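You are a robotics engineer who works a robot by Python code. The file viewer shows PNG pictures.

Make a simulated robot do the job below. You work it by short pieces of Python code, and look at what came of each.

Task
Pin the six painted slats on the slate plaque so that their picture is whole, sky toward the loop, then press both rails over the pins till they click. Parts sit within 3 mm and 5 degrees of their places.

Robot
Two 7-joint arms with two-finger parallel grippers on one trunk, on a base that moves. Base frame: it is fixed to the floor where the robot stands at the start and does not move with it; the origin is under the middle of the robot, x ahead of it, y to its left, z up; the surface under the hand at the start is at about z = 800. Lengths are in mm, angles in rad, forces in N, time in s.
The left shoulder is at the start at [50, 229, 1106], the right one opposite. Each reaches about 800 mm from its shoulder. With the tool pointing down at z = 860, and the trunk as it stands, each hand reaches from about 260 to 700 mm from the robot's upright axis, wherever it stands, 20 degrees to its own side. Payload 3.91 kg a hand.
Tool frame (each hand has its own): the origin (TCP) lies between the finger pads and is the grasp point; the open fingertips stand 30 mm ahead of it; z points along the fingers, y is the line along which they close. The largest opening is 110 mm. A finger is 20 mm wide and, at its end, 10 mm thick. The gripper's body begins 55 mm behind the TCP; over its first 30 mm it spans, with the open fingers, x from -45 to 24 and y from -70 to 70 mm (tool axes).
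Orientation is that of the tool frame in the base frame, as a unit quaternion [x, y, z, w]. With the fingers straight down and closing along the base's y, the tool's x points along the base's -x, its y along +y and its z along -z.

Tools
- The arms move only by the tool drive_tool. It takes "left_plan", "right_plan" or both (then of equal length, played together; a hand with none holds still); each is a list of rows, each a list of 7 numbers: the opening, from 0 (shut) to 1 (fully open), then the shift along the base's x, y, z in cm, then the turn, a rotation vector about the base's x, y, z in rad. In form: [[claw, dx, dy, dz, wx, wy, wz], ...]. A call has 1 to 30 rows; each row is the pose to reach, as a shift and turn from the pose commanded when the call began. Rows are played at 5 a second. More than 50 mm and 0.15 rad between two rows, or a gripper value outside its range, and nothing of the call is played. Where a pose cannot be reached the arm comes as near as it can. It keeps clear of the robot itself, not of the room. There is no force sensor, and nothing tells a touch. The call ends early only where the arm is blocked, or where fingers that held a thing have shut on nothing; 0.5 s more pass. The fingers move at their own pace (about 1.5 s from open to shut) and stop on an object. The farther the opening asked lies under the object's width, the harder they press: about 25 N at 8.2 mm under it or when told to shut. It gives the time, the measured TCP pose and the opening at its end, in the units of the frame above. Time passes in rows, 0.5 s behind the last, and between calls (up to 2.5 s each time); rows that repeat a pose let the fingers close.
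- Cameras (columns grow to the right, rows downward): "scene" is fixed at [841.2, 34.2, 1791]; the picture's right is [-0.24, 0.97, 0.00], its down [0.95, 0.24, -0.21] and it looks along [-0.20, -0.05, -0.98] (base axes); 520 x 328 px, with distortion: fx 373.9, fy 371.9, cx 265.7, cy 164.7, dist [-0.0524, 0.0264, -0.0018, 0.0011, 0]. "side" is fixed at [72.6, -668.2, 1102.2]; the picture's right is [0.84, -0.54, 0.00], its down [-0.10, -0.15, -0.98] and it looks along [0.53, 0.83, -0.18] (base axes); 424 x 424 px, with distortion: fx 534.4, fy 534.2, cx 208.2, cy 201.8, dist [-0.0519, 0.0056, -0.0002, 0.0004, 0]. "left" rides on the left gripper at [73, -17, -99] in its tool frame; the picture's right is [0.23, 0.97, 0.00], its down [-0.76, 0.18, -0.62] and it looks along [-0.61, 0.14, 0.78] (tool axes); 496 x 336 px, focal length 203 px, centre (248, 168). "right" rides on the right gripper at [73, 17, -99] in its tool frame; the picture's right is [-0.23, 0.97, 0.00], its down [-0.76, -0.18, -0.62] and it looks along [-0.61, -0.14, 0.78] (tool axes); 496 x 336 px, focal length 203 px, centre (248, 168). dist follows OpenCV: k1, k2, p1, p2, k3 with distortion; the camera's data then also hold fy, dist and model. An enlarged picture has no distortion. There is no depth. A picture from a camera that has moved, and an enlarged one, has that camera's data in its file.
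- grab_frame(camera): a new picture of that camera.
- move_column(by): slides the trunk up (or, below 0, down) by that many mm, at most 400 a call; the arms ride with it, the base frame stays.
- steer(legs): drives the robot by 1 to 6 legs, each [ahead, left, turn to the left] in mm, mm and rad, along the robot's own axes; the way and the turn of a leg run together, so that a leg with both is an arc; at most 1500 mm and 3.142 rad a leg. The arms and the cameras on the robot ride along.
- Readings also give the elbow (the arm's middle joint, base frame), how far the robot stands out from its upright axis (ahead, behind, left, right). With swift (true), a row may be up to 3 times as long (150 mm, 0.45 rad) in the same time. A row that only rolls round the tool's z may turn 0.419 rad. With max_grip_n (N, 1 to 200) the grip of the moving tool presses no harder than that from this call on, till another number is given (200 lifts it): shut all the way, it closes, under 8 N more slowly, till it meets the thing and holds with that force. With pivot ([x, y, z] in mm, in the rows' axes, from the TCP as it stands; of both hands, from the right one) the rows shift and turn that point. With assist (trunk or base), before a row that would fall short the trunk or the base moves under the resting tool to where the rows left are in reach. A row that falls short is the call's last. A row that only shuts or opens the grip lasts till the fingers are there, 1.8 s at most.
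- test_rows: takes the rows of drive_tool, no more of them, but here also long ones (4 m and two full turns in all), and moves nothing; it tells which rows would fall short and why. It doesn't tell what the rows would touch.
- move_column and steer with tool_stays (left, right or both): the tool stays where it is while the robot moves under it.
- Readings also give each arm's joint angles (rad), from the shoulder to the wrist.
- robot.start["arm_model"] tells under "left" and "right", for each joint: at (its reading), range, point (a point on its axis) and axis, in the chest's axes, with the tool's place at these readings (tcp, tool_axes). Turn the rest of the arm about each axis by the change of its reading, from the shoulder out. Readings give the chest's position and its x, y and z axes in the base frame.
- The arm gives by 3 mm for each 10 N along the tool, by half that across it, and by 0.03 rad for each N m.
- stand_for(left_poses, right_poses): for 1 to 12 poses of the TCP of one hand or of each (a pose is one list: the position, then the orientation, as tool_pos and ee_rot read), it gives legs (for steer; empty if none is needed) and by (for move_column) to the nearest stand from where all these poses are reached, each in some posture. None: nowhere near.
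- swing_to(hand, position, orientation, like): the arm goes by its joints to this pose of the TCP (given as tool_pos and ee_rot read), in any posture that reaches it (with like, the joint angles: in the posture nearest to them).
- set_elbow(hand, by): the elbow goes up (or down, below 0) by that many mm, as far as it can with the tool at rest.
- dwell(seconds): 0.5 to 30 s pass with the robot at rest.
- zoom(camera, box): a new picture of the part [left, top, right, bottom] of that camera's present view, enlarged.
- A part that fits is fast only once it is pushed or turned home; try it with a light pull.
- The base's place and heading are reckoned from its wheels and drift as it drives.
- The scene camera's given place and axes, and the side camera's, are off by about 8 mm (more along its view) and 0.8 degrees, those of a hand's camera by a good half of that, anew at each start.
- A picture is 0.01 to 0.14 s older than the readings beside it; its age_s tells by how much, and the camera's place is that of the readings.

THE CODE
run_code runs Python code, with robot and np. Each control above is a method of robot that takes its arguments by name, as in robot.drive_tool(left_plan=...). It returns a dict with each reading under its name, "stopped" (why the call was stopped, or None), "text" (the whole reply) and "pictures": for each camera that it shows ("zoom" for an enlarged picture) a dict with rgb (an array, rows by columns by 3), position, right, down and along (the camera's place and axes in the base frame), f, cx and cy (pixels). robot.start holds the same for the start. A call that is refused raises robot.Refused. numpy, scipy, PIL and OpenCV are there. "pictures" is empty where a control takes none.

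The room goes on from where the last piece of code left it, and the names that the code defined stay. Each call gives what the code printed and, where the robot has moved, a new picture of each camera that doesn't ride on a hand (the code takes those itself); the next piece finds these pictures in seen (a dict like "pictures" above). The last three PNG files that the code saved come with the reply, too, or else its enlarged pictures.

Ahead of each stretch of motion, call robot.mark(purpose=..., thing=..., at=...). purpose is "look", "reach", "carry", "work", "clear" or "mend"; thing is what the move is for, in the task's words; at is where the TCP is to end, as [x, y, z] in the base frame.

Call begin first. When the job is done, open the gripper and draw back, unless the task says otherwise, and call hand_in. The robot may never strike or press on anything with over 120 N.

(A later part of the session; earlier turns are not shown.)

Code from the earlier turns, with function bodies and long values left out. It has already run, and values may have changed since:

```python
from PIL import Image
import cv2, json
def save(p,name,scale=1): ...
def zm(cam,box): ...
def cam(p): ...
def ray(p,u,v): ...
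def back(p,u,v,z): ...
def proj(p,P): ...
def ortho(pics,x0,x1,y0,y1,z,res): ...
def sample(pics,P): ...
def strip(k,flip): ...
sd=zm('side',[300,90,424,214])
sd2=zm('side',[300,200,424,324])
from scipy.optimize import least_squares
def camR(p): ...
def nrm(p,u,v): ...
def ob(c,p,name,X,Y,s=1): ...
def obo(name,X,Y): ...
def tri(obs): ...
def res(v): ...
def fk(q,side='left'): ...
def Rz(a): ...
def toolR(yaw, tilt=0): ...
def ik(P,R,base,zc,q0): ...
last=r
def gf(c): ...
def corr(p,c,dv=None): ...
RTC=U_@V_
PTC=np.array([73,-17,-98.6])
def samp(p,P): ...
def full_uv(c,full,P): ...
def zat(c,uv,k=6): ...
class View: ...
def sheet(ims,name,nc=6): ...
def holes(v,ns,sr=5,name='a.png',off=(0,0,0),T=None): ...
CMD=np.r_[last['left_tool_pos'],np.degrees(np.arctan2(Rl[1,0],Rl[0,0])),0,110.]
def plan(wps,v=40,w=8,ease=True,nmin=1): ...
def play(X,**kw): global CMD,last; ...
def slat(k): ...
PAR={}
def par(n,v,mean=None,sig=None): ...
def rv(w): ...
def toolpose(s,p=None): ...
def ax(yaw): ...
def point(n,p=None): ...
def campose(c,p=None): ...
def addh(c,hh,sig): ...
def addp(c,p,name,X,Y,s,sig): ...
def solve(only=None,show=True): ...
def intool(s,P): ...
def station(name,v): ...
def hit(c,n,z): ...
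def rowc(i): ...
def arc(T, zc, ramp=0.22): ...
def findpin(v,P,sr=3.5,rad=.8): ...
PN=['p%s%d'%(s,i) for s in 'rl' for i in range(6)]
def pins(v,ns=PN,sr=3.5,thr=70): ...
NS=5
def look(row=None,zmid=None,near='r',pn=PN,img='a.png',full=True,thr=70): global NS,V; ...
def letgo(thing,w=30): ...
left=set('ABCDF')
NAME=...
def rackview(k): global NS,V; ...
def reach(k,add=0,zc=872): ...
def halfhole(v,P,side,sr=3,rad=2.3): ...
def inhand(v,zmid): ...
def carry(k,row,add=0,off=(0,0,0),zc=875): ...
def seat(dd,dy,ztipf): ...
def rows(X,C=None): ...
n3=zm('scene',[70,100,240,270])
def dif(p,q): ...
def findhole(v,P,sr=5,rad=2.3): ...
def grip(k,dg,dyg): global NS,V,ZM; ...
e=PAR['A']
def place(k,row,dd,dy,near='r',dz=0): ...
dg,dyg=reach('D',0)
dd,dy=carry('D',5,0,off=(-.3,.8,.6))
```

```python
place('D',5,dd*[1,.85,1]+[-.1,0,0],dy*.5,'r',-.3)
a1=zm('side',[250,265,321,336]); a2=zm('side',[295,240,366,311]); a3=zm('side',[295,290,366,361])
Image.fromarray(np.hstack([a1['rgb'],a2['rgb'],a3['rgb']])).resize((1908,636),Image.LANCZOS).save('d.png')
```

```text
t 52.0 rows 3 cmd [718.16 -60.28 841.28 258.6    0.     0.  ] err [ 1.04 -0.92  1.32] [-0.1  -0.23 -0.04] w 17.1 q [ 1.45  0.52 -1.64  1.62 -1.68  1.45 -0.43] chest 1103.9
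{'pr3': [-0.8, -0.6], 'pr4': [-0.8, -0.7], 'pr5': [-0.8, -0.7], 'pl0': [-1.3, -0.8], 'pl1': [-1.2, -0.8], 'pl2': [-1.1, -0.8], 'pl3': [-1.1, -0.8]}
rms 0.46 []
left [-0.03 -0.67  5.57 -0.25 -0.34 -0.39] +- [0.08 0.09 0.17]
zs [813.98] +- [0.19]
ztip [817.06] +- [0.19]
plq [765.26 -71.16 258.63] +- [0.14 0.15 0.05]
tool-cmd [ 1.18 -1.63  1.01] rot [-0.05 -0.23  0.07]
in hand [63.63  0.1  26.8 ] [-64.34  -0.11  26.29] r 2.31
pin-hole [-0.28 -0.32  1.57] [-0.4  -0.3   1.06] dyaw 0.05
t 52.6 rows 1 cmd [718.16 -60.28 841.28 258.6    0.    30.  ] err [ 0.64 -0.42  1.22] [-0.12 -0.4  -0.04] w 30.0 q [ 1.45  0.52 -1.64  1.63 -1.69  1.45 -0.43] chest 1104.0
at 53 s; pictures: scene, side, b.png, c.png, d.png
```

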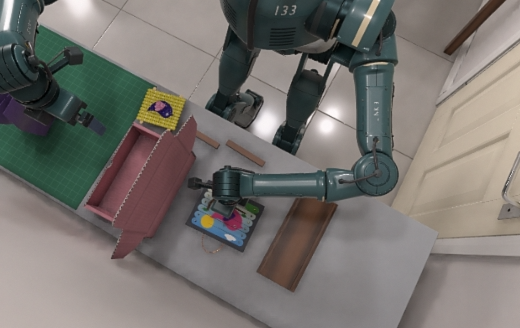

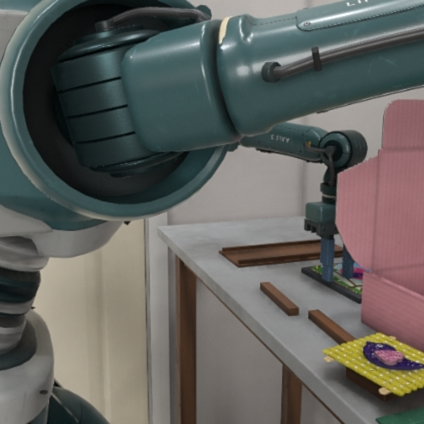

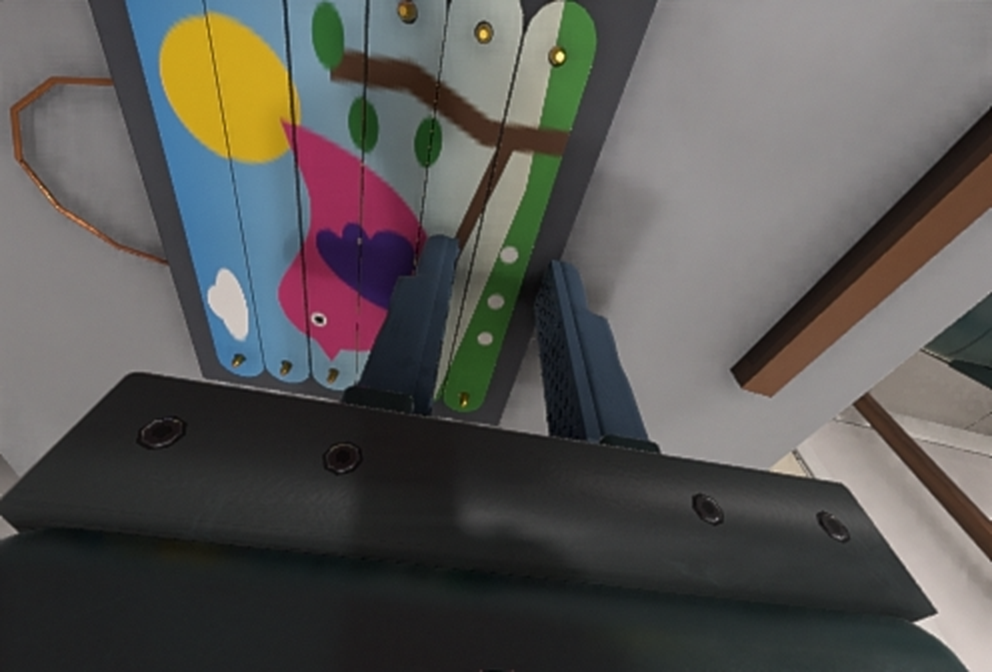

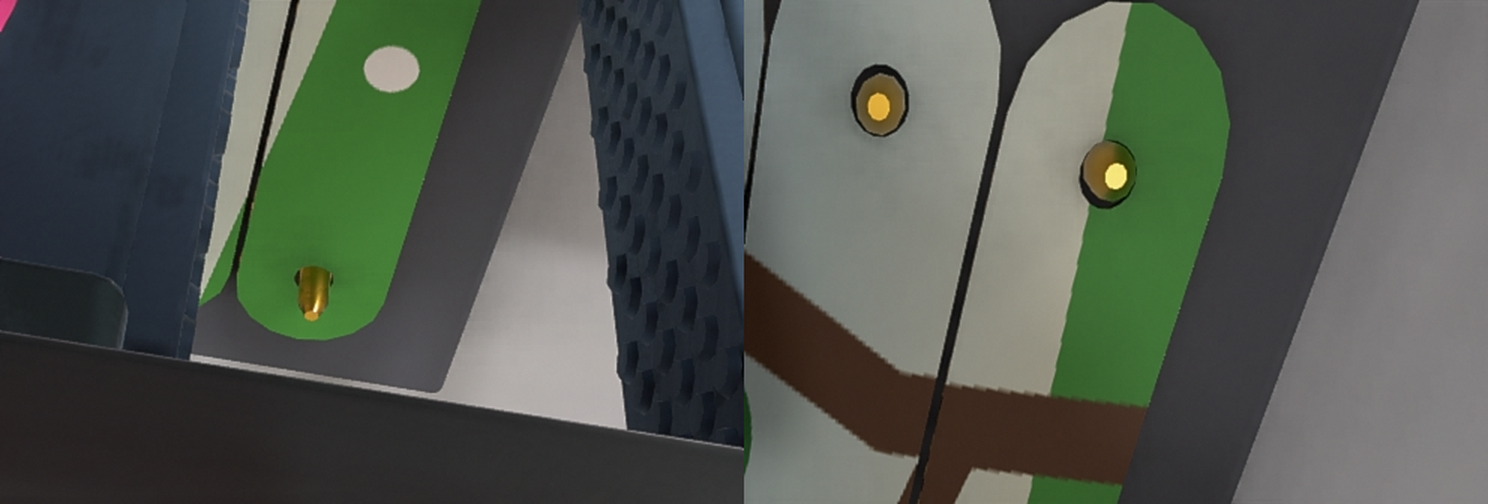

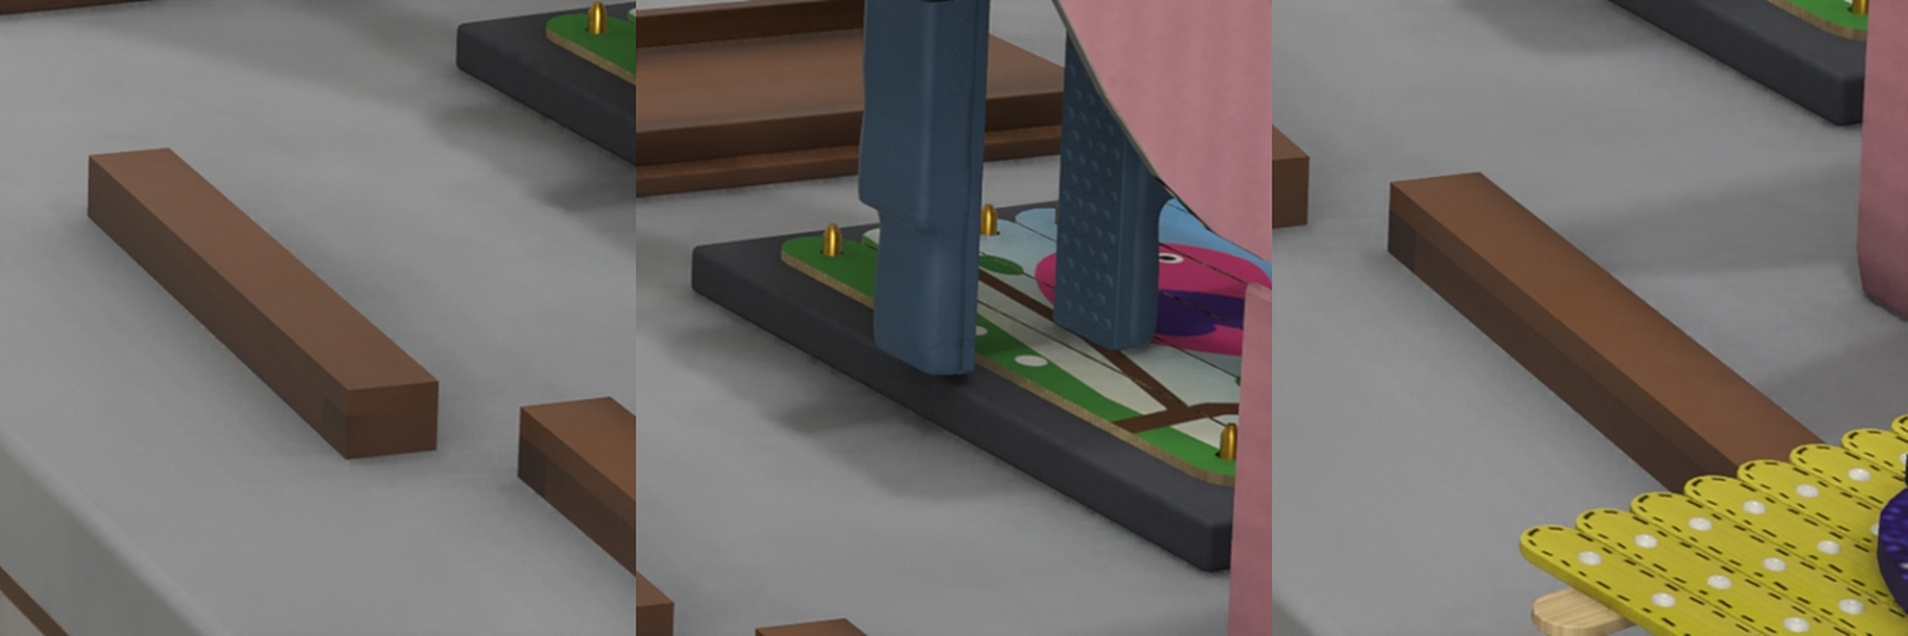

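```python
g1=zm('scene',[175,155,261,209]); g2=zm('side',[290,115,380,205]); g3=zm('side',[285,190,375,280])
def boxpts(c,h,R=np.eye(3),n=7):
    g=np.linspace(-1,1,n); P=np.array(np.meshgrid(g,g,g)).reshape(3,-1).T; P=P[(abs(P)>.99).sum(1)>=2]; return np.array(c)+(P*h)@R.T
def cyl(c,axis,r,hl,n=24):
    axis=np.array(axis,float); u=np.cross(axis,[.3,.5,.8]); u/=np.linalg.norm(u); v=np.cross(axis,u); t=np.linspace(0,2*np.pi,n,endpoint=False)
    return np.vstack([np.array(c)+s*axis+r*(np.outer(np.cos(t),u)+np.outer(np.sin(t),v)) for s in np.linspace(-hl,hl,3)])
CUBE=boxpts(PTC-RTC[:,2]*14,[14,14,14],RTC); BODY=boxpts([0,0,-82],[26,58,27]); DUM=boxpts([-35,0,-78],[12,18,20]); NECK=cyl([0,0,-130],[0,0,1],38,20)
P,R=toolpose(str(NS)); q=np.array(last['left_joint angles'])
def wristpts(P,R,el):
    w=P+R@[0,0,-190]; f=w-el; f/=np.linalg.norm(f); a=np.cross(f,R[:,2]); a/=np.linalg.norm(a)
    return np.vstack([cyl(w,a,33,38),cyl(w-f*120,f,33,80)])
def draw(p,c,Ps,s=3):
    im=cv2.resize(p['rgb'],None,fx=s,fy=s,interpolation=cv2.INTER_CUBIC)
    for uv in proj(corr(p,c),Ps)*s: cv2.circle(im,(int(uv[0]),int(uv[1])),2,(255,255,0),-1)
    return im
Ps=np.vstack([P+np.vstack([CUBE,BODY,DUM,NECK])@R.T,wristpts(P,R,np.array(last['left_elbow']))])
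Image.fromarray(draw(g1,'scene',Ps)).save('a.png'); Image.fromarray(np.hstack([draw(g2,'side',Ps,2),draw(g3,'side',Ps,2)])).save('b.png')
print(PAR['r1'],PAR['r2'],PAR['rd'],PAR['flap1'],PAR['flap2'],PAR['lidc'],PAR['qln'],PAR['qrn'])
```

```text
[586.21 -63.16 251.91] [ 568.52 -197.9   252.7 ] [120.05  15.93 810.73] [ 579.81 -181.81 1014.1 ] [ 579.76 -181.4   947.38] [ 642.48 -194.57 1043.55] [716.4   24.95 808.22] [ 682.93 -141.56  807.81]
at 53 s; pictures: a.png, b.png
```

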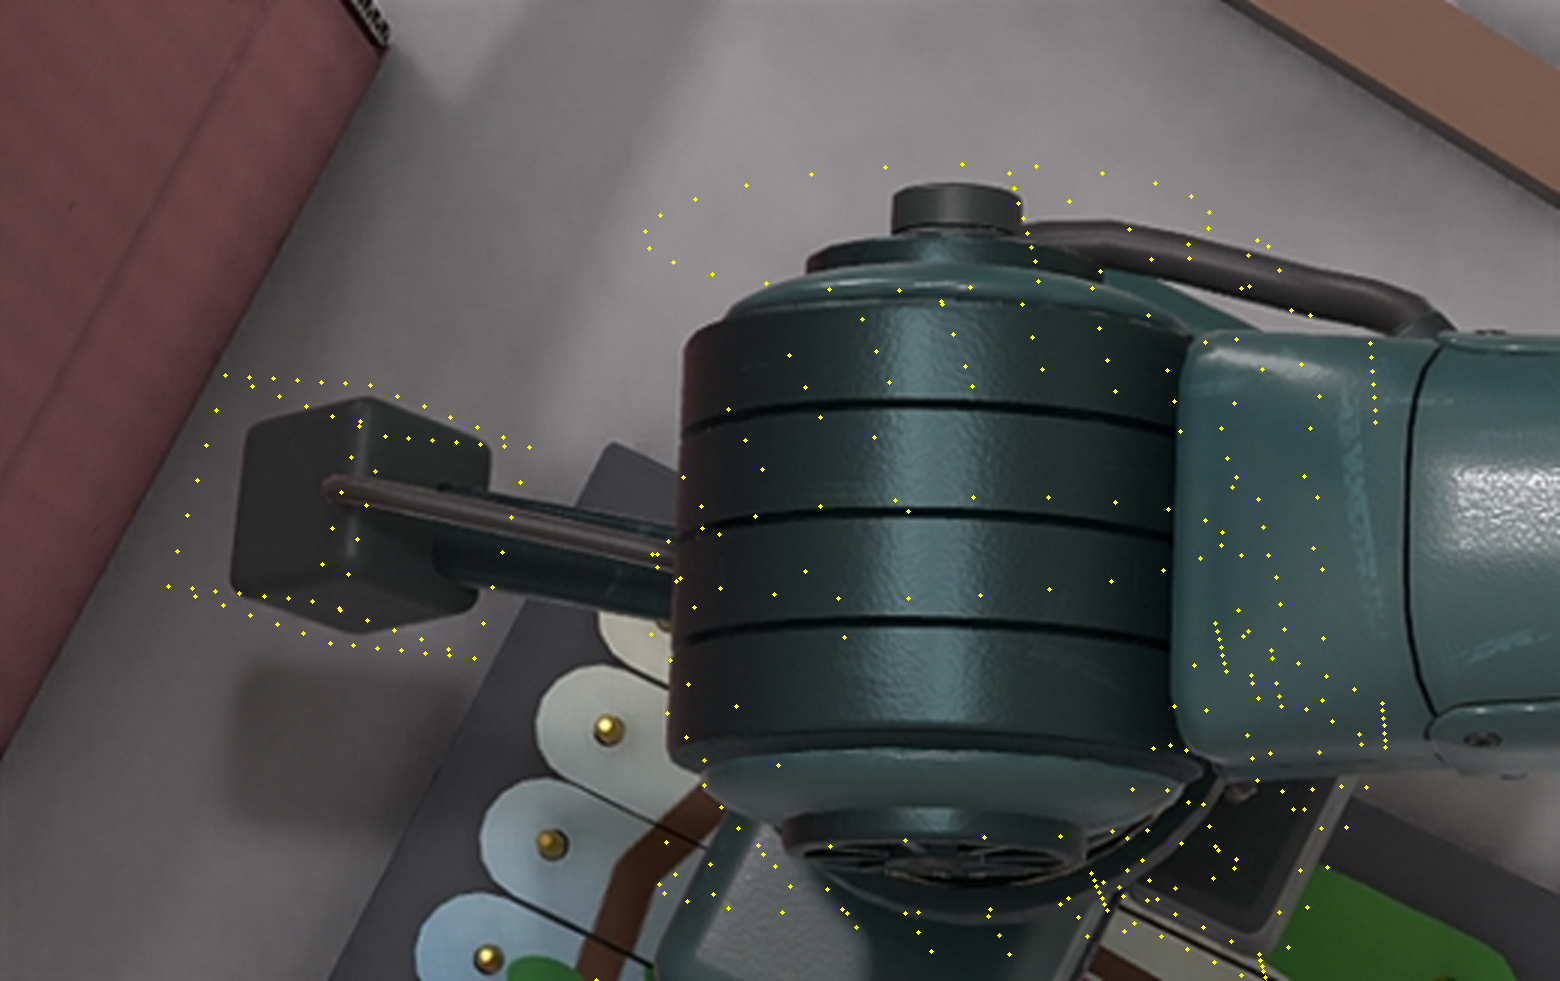

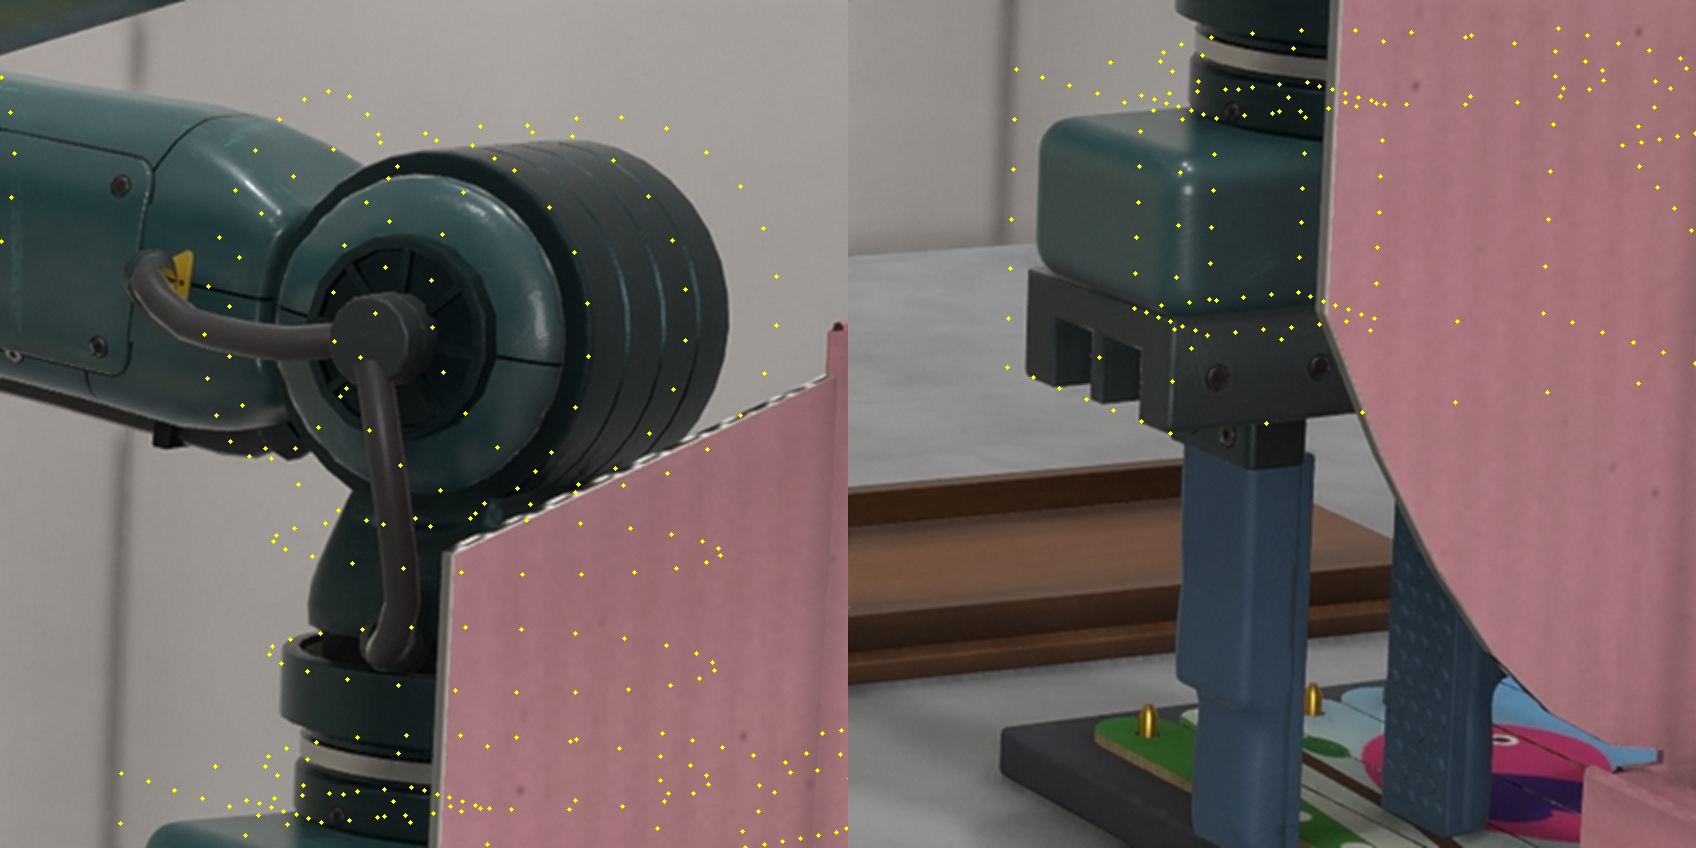

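```python
from scipy.spatial import cKDTree
eL=(PAR['lidc']-PAR['flap1'])*[1,1,0]; eL/=np.linalg.norm(eL); nL=np.array([-eL[1],eL[0],0]); print(eL)
def onlid(p,X,Y,s):
    q=corr(p,'side'); d_=ray(q,X/s,Y/s); Q=q['position']+d_*((PAR['flap1']-q['position'])@nL)/(d_@nL); return np.array([(Q-PAR['flap1'])@eL,Q[2]])
outl=[onlid(sd,660,68,2),onlid(sd,580,130,2),onlid(sd,553,405,2),onlid(sd,531,410,2),onlid(sd,529,445,2),onlid(sd,253,570,2)]+[onlid(sd2,x-848,y,2) for x,y in[(1085,158),(1125,262),(1165,340),(1205,400),(1250,448),(1290,470),(1332,478),(1277,488),(1262,830)]]
outl=np.array(outl+[[330,800],[330,1104]]); print(outl.round())
gu,gz=np.meshgrid(np.arange(-5,330,2.),np.arange(800,1110,2.)); m=np.array([cv2.pointPolygonTest(outl.astype(np.float32),(float(u),float(z)),True)>-1 for u,z in zip(gu.ravel(),gz.ravel())])
LID=PAR['flap1']*[1,1,0]+np.outer(gu.ravel()[m],eL)+np.outer(gz.ravel()[m],[0,0,1])+2*nL; KD=cKDTree(LID)
q=corr(n3,'scene'); print('box corners',[( (back(q,x/1.5,(y-490.5)/1.5,z)-PAR['flap1'])@np.array([eL,nL]).T).round(1) for x,y,z in[(511,655,803),(383,886,803),(266,945,1014)]])
FING=boxpts([0,0,-12],[11,32,42])
def clear(x):
    R=toolR(x[3],x[4]); P=np.array(x[:3]); o_={}
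    for n,S in dict(cube=CUBE,body=BODY,dum=DUM,neck=NECK,fing=FING).items(): o_[n]=int(KD.query(P+S@R.T)[0].min())
    o_['wrist']=int(KD.query(P+R@[0,0,-190])[0]-45); return o_
def railgrip(k,s0,tilt,h=3.5,z0=799.7):
    e=PAR[k]; R=toolR(e[2],tilt); t=np.radians(tilt)
    tip=np.r_[e[:2],z0+h+10*np.sin(t)]-ax(e[2])[0]*s0
    return np.r_[tip-30*R[:,2],e[2],tilt,30]
for s0,t in[(0,0),(5,0),(0,10)]: print('r1',s0,t,clear(railgrip('r1',s0,t)))
for s0 in(0,10,20):
    for t in(40,45,50,55): print('r2',s0,t,clear(railgrip('r2',s0,t,2)))
cR=(point('pr0')+point('pr5'))/2; cL=(point('pl0')+point('pl5'))/2; print(cL,cR)
for t in(0,50): print('place',t,clear(np.r_[cR+[0,0,3]-30*toolR(348.6,t)[:,2],348.6,t]))
```

```text
[ 0.98 -0.2   0.  ]
[[  89. 1110.]
 [  70. 1098.]
 [  68. 1044.]
 [  62. 1043.]
 [  62. 1036.]
 [  -1. 1014.]
 [  -1.  948.]
 [   9.  926.]
 [  20.  909.]
 [  30.  895.]
 [  42.  884.]
 [  52.  878.]
 [  63.  875.]
 [  49.  874.]
 [  51.  800.]
 [ 330.  800.]
 [ 330. 1104.]]
box corners [array([51.5,  0.3]), array([297.6,  -2.4]), array([350.1,  -2.2])]
r1 0 0 {'cube': 13, 'body': 83, 'dum': 136, 'neck': 78, 'fing': 102, 'wrist': 72}
r1 5 0 {'cube': 18, 'body': 88, 'dum': 141, 'neck': 83, 'fing': 107, 'wrist': 76}
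r1 0 10 {'cube': 38, 'body': 98, 'dum': 153, 'neck': 103, 'fing': 107, 'wrist': 109}
r2 0 40 {'cube': 0, 'body': 8, 'dum': 60, 'neck': 40, 'fing': 22, 'wrist': 75}
r2 0 45 {'cube': 2, 'body': 15, 'dum': 64, 'neck': 51, 'fing': 22, 'wrist': 89}
r2 0 50 {'cube': 15, 'body': 22, 'dum': 67, 'neck': 62, 'fing': 22, 'wrist': 102}
r2 0 55 {'cube': 27, 'body': 28, 'dum': 69, 'neck': 72, 'fing': 22, 'wrist': 114}
r2 10 40 {'cube': 0, 'body': 18, 'dum': 69, 'neck': 50, 'fing': 22, 'wrist': 85}
r2 10 45 {'cube': 12, 'body': 25, 'dum': 72, 'neck': 61, 'fing': 23, 'wrist': 99}
r2 10 50 {'cube': 25, 'body': 32, 'dum': 75, 'neck': 72, 'fing': 24, 'wrist': 112}
r2 10 55 {'cube': 37, 'body': 38, 'dum': 78, 'neck': 82, 'fing': 24, 'wrist': 124}
r2 20 40 {'cube': 9, 'body': 28, 'dum': 77, 'neck': 60, 'fing': 24, 'wrist': 95}
r2 20 45 {'cube': 22, 'body': 35, 'dum': 81, 'neck': 71, 'fing': 24, 'wrist': 109}
r2 20 50 {'cube': 35, 'body': 42, 'dum': 84, 'neck': 82, 'fing': 24, 'wrist': 122}
r2 20 55 {'cube': 47, 'body': 48, 'dum': 87, 'neck': 92, 'fing': 24, 'wrist': 134}
[777.87  -8.43 817.06] [ 752.64 -133.89  817.06]
place 0 {'cube': 80, 'body': 21, 'dum': 61, 'neck': 41, 'fing': 47, 'wrist': 34}
place 50 {'cube': 80, 'body': 21, 'dum': 61, 'neck': 41, 'fing': 47, 'wrist': 34}
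at 53 s; pictures: none, as the robot has not moved
```

```python
g_1=railgrip('r1',0,0); yw=PAR['plq'][2]+90
def railplace(c,s0,t,h=3.5,zb=810.6):
    R=toolR(yw,t); tip=np.r_[c[:2],zb+h+10*np.sin(np.radians(t))]-ax(yw)[0]*s0
    return np.r_[tip-30*R[:,2],yw,t,30]
up=np.array([0,0,30,0,0,0])
for cA,cB in[(cL,cR),(cR,cL)]:
  for s0,t in[(0,50),(10,46)]:
    g_2=railgrip('r2',s0,t,2); pre=g_2.copy(); pre[:3]+=-ax(g_2[3])[0]*50+[0,0,25]
    X=np.array([CMD+up,g_1+up,g_1,g_1+up,railplace(cA,0,0)+up,railplace(cA,0,0),railplace(cA,0,0)+up,pre,g_2,pre,railplace(cB,s0,t,2)+up,railplace(cB,s0,t,2),railplace(cB,s0,t,2)-up/2])
    print(cB,s0,t,robot.test_rows(left_plan=rows(X))['text'])
```

```text
[ 752.64 -133.89  817.06] 0 50 every row is in reach
[ 752.64 -133.89  817.06] 10 46 every row is in reach
[777.87  -8.43 817.06] 0 50 every row is in reach
[777.87  -8.43 817.06] 10 46 every row is in reach
at 53 s; pictures: scene, side
```

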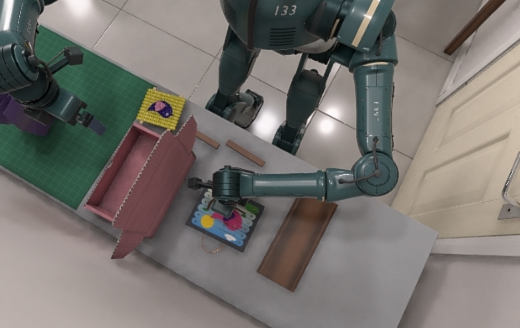

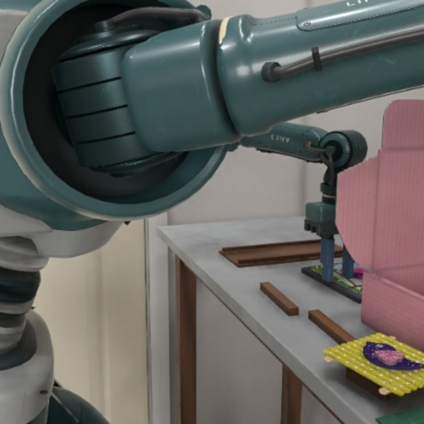

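```python
T=g_1+[0,1.5,0,0,0,0]; W=arc(T,865); W[3][2]=T[2]+16
X=plan(W); print([min(clear(x).values()) for x in X]); assert min(min(clear(x).values()) for x in X)>=12
robot.mark(purpose='reach',thing='first rail',at=[float(t) for t in T[:3]])
play(X)
NS+=1; V=View('left'); station(str(NS),V); save(V.full,'a.png',2)
def crop(v,P,half=10,k=6,m=None,pts=()):
    p=v.pic(P,m or half); q=corr(p,v.c,v.dv); g=np.arange(-half,half+.001,half/200); X,Y=np.meshgrid(-g,-g,indexing='ij')
    im=np.clip(samp(q,np.array(P)+np.stack([X,Y,0*X],-1)),0,255).astype(np.uint8).copy(); return im
za=V.pic((point('r1rn')+point('r1rf'))/2,10); zb=V.pic((point('r1ln')+point('r1lf'))/2,10)
Image.fromarray(np.hstack([za['rgb'],zb['rgb']])).resize((1984,672),Image.LANCZOS).save('b.png')
zc=zm('scene',[180,175,275,260]); zd=zm('side',[295,240,366,311]); ze=zm('side',[250,255,321,326])
W_=Image.new('RGB',(1368,424)); W_.paste(Image.fromarray(np.hstack([zd['rgb'],ze['rgb']])),(0,0)); W_.paste(Image.fromarray(zc['rgb']),(848,0)); W_.resize((2052,636),Image.LANCZOS).save('c.png')
```

```text
[40, 35, 27, 19, 15, 14, 14]
t 54.5 rows 7 cmd [586.21 -61.66 833.2  251.91   0.    30.  ] err [ 1.99 -1.74 -0.9 ] [0.03 0.16 0.27] w 30.2 q [ 1.45  0.55 -1.71  2.08 -1.76  1.44 -0.11] chest 1099.8
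at 54 s; pictures: scene, side, a.png, b.png
```

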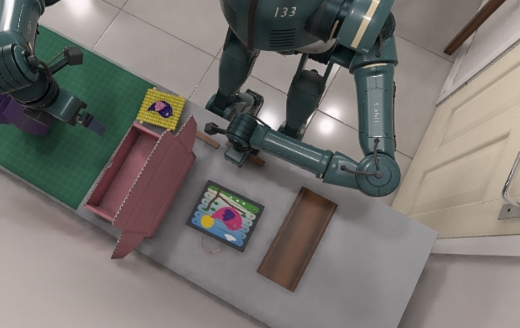

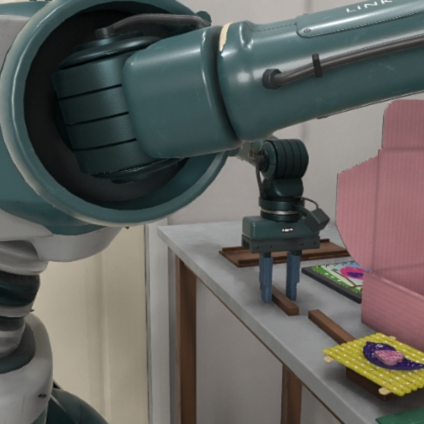

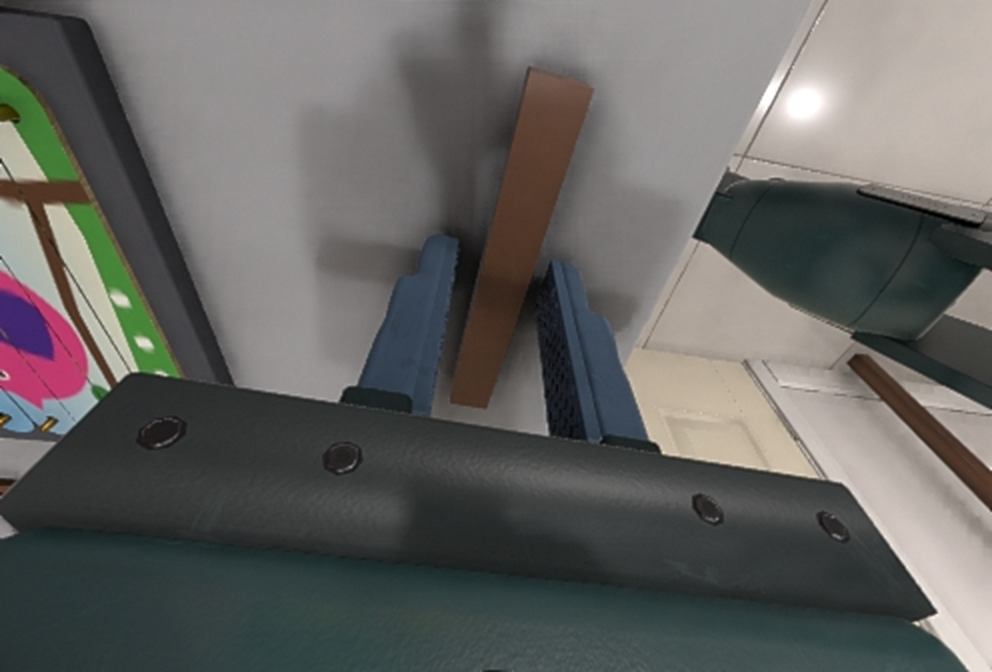

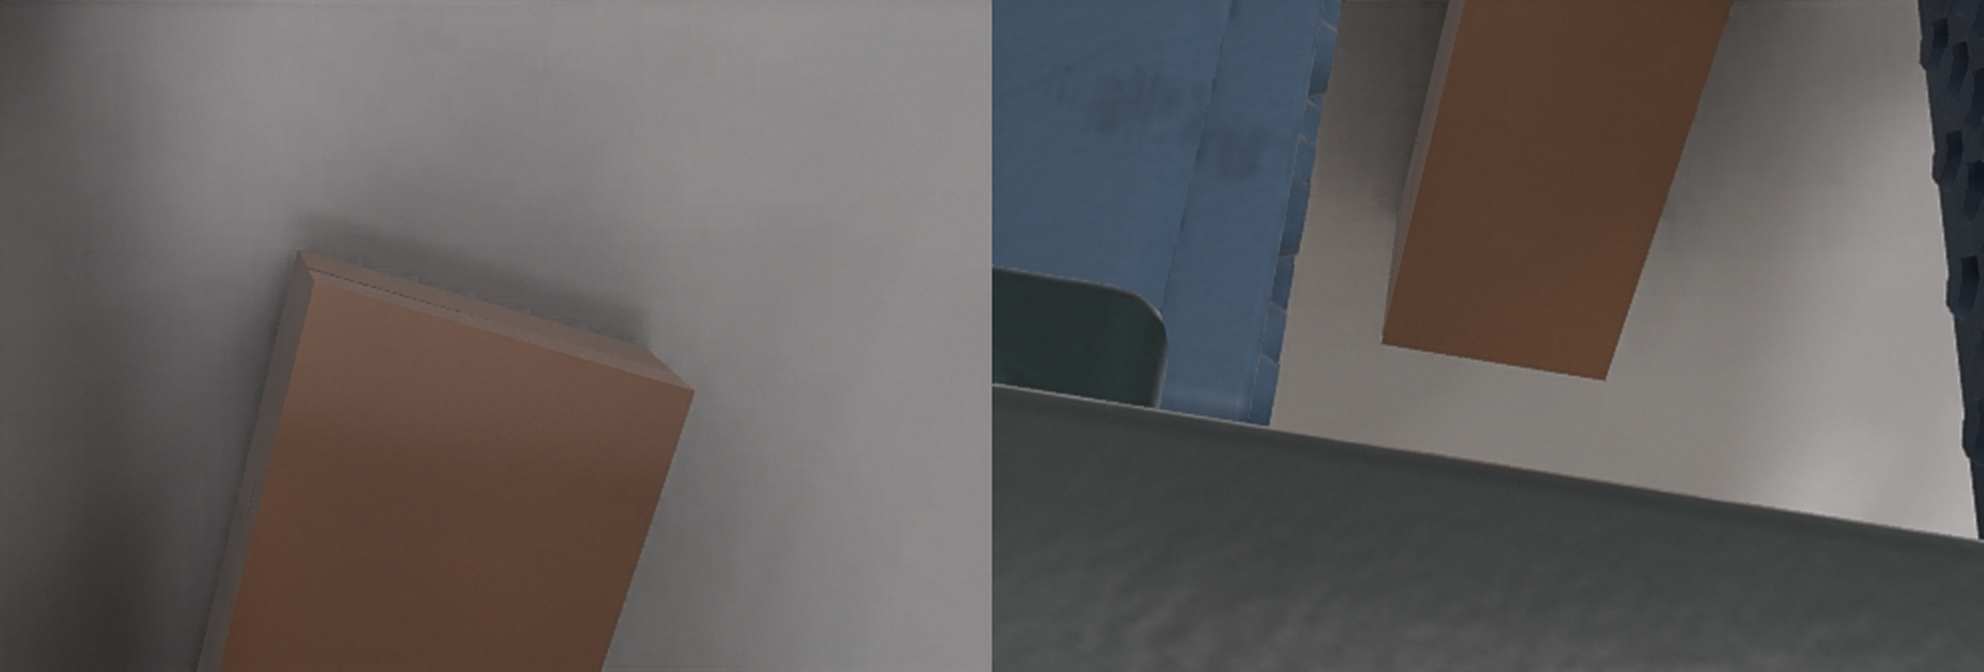

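```python
s=str(NS)
addp(s,za,'r1rf',313,282,2,.0008); addp(s,za,'r1rn',694,391,2,.0006); addp(s,zb,'r1lf',1383-992,343,2,.0006); addp(s,zb,'r1ln',1606-992,380,2,.0006)
solve(show=['r1','rd','r2']); P,R=toolpose(s); print('tool-cmd',P-CMD[:3],[intool(s,point(n)) for n in('r1rf','r1rn','r1lf','r1ln')])
dg=np.r_[PAR['r1'][:2],PAR['rd'][2]+22.5]-P; dyg=(PAR['r1'][2]-np.degrees(np.arctan2(R[1,0],R[0,0]))+90)%180-90; print(dg,dyg)
W_.resize((1800,558),Image.LANCZOS).save('c.png')
assert abs(dg).max()<3.5
x=CMD.copy(); x[:3]+=dg; x[3]+=dyg; x[5]=24; y=x.copy(); y[5]=0
r=play(np.array([x,y]),max_grip_n=50)
NS+=1; V=View('left'); station(str(NS),V)
BA_=[240,12,323,68]; BB_=[193,165,276,221]
za=zm('left',BA_); zb=zm('left',BB_)
Image.fromarray(np.hstack([za['rgb'],zb['rgb']])).resize((1984,672),Image.LANCZOS).save('b.png')
ze=zm('side',[245,255,316,326]); save(ze,'a.png',2)
```

```text
rms 0.46 []
r1 [586.13 -63.22 251.99] +- [0.25 0.25 0.08]
rd [120.19  16.06 810.97] +- [0.26 0.08 0.28]
r2 [ 568.48 -197.98  252.7 ] +- [0.34 0.34 0.15]
tool-cmd [ 1.21 -1.48 -1.35] [array([60.57, -6.72, 20.91]), array([60.53,  9.33, 20.94]), array([-59.62,  -7.  ,  20.82]), array([-59.65,   9.06,  20.85])]
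[-1.29 -0.08  1.62] -0.12898555030926673
t 55.2 rows 2 cmd [584.92 -61.74 834.82 251.78   0.     0.  ] err [ 0.68 -1.16 -0.82] [ 0.09  0.07 -0.17] w 15.4 q [ 1.45  0.55 -1.71  2.09 -1.76  1.45 -0.12] chest 1099.8
at 55 s; pictures: scene, side, c.png, b.png, a.png
```

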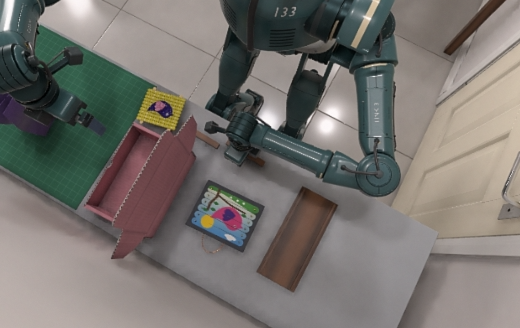

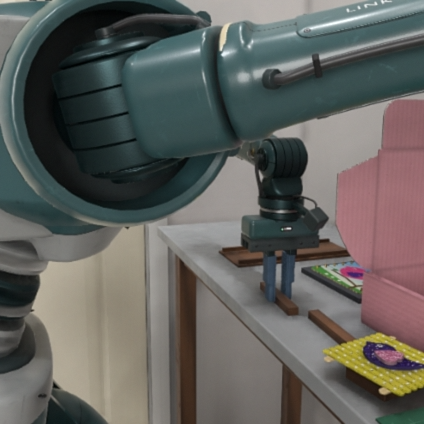

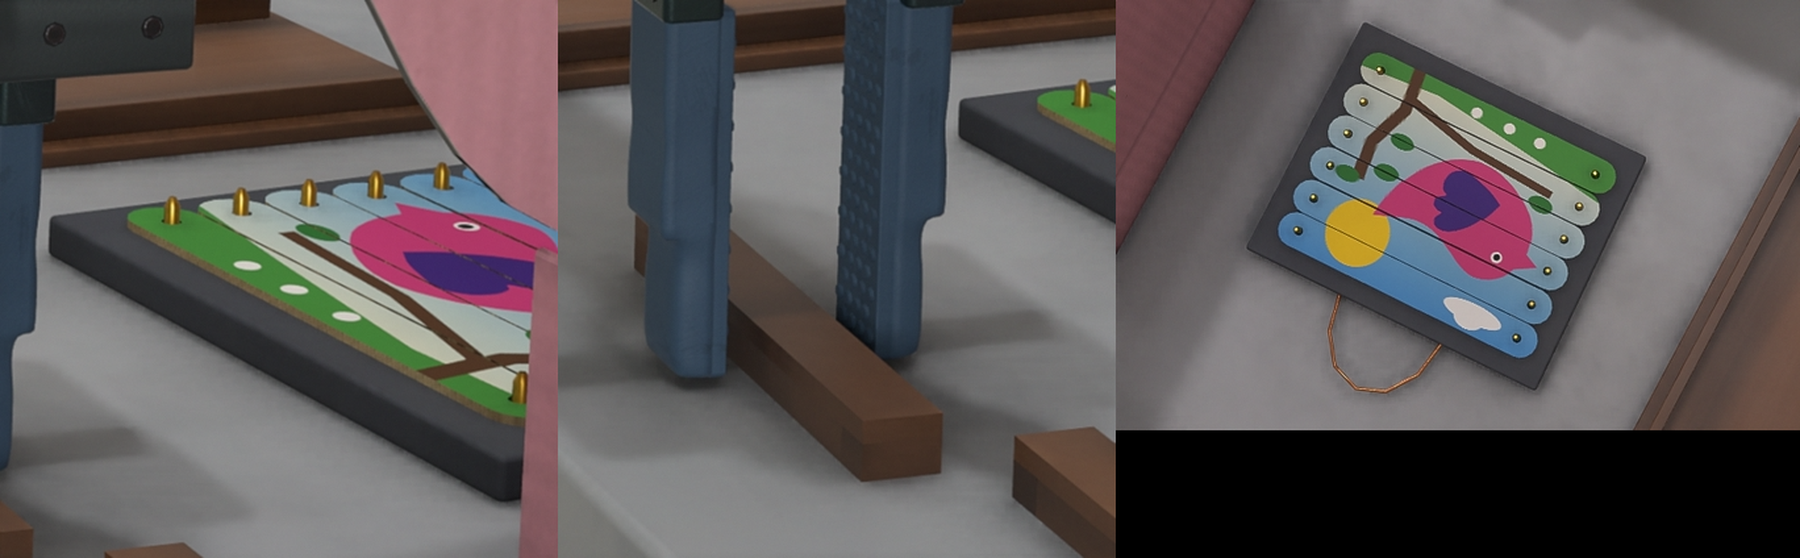

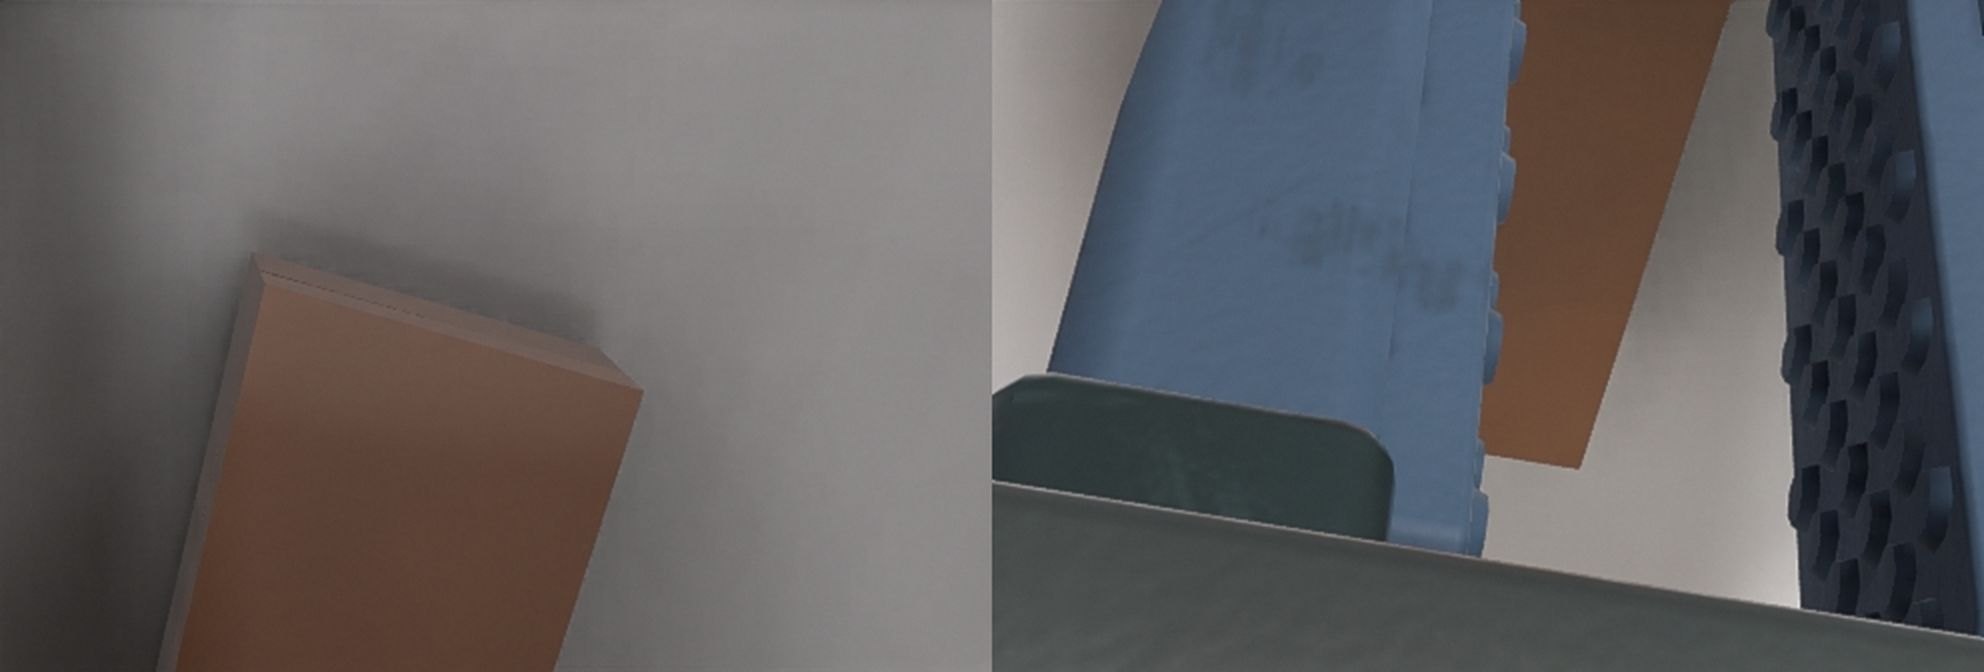

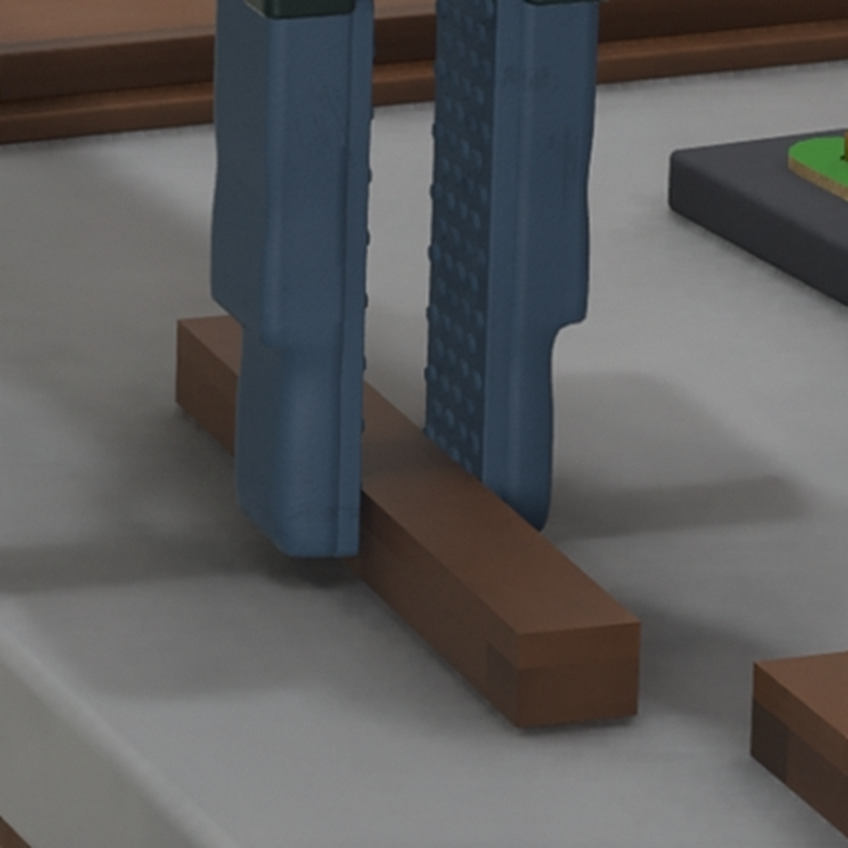

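```python
def camtool(): k=PAR['left']; return PTC+RTC@k[:3],RTC@rv(k[3:])
RL,RW,RH=PAR['rd'][0]/2,PAR['rd'][1]/2,11.
def railfit(obs,x0,sig):
    o_,Rc=camtool()
    def f(x):
        r=[]
        for c,p,X,Y,sg in obs:
            q=(x[:3]+rv(x[3:])@(np.array(c)*[RL,RW,RH])-o_)@Rc; r+=list((q[:2]/q[2]-nrm(p,X/2,Y/2))/sg)
        return np.r_[r,(x-x0)/sig]
    s=least_squares(f,x0,x_scale='jac'); print('rail in tool',s.x[:3],np.degrees(s.x[3:]),'res',s.fun.round(1)); return s.x
RT=railfit([((1,-1,0),za,266,283,.0008),((1,1,0),za,643,390,.0005),((1,-1,1),za,252,252,.0008),((-1,1,0),zb,1580-992,469,.0005)],np.array([0,0,22.5,0,0,0.]),np.array([5,.3,2,.003,.003,.005]))
T=np.r_[cL[:2]-ax(yw)[0]*RT[0]+[-.3,.8],cL[2]+4+RH+RT[2],yw,0,0]
X=plan(arc(T,875)); print([min(clear(x).values()) for x in X]); assert min(min(clear(x).values()) for x in X)>=12
robot.mark(purpose='carry',thing='first rail',at=[float(cL[0]),float(cL[1]),844.5])
play(X)
look(pn=PN[:6],thr=50); save(V.full,'a.png',2)
za=zm('left',BA_); zb=zm('left',BB_)
Image.fromarray(np.hstack([za['rgb'],zb['rgb']])).resize((1984,672),Image.LANCZOS).save('b.png')
zd=zm('side',[295,230,366,301]); zc=zm('scene',[210,197,296,251])
W_=Image.new('RGB',(944,424)); W_.paste(Image.fromarray(zd['rgb']),(0,0)); W_.paste(Image.fromarray(zc['rgb']),(424,0)); W_.resize((1888,848),Image.LANCZOS).save('c.png')
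```

```text
rail in tool [ 0.07 -0.03 21.52] [ 0.03 -0.01 -0.07] res [-0.7  0.1  0.3 -0.3  0.5  0.5 -0.1 -0.1  0.  -0.1 -0.5  0.2 -0.1 -0.2]
Traceback (most recent call last):
  File "code41", line 13, in <module>
    T=np.r_[cL[:2]-ax(yw)[0]*RT[0]+[-.3,.8],cL[2]+4+RH+RT[2],yw,0,0]
            ~~~~~~^~~~~~~~~~~~~~~~
ValueError: operands could not be broadcast together with shapes (2,) (3,)
at 55 s; pictures: none, as the robot has not moved
```

```python
T=np.r_[cL[:2]-ax(yw)[0][:2]*RT[0]+[-.3,.8],cL[2]+4+RH+RT[2],yw,0,0]
X=plan(arc(T,875)); print([min(clear(x).values()) for x in X]); assert min(min(clear(x).values()) for x in X)>=12
robot.mark(purpose='carry',thing='first rail',at=[float(cL[0]),float(cL[1]),843])
play(X)
look(pn=PN[:6],thr=50); save(V.full,'a.png',2)
za=zm('left',BA_); zb=zm('left',BB_)
Image.fromarray(np.hstack([za['rgb'],zb['rgb']])).resize((1984,672),Image.LANCZOS).save('b.png')
zd=zm('side',[295,230,366,301]); zc=zm('scene',[210,197,296,251])
W_=Image.new('RGB',(944,424)); W_.paste(Image.fromarray(zd['rgb']),(0,0)); W_.paste(Image.fromarray(zc['rgb']),(424,0)); W_.resize((1888,848),Image.LANCZOS).save('c.png')
```

```text
[14, 19, 28, 39, 52, 67, 83, 100, 111, 117, 124, 132, 141, 150, 150]
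t 58.7 rows 15 cmd [777.51  -7.61 853.58 348.63   0.     0.  ] err [ 0.89 -1.39 -1.78] [ 0.32 -0.26 -0.11] w 15.4 q [ 1.46  0.6  -1.59  1.48 -1.66  1.48  0.9 ] chest 1102.1
{'pr0': [0.3, -0.1], 'pr1': [0.4, -0.2], 'pr2': [0.4, -0.2], 'pr3': [0.4, -0.3], 'pr4': [0.2, -0.5], 'pr5': [0.1, -0.6]}
rms 0.47 []
left [-0.03 -0.65  5.57 -0.24 -0.34 -0.39] +- [0.08 0.09 0.17]
zs [814.02] +- [0.19]
ztip [817.1] +- [0.18]
plq [765.25 -71.18 258.63] +- [0.14 0.14 0.05]
tool-cmd [ 0.48 -1.18 -1.17] rot [ 0.3  -0.38 -0.2 ]
at 59 s; pictures: scene, side, a.png, b.png, c.png
```

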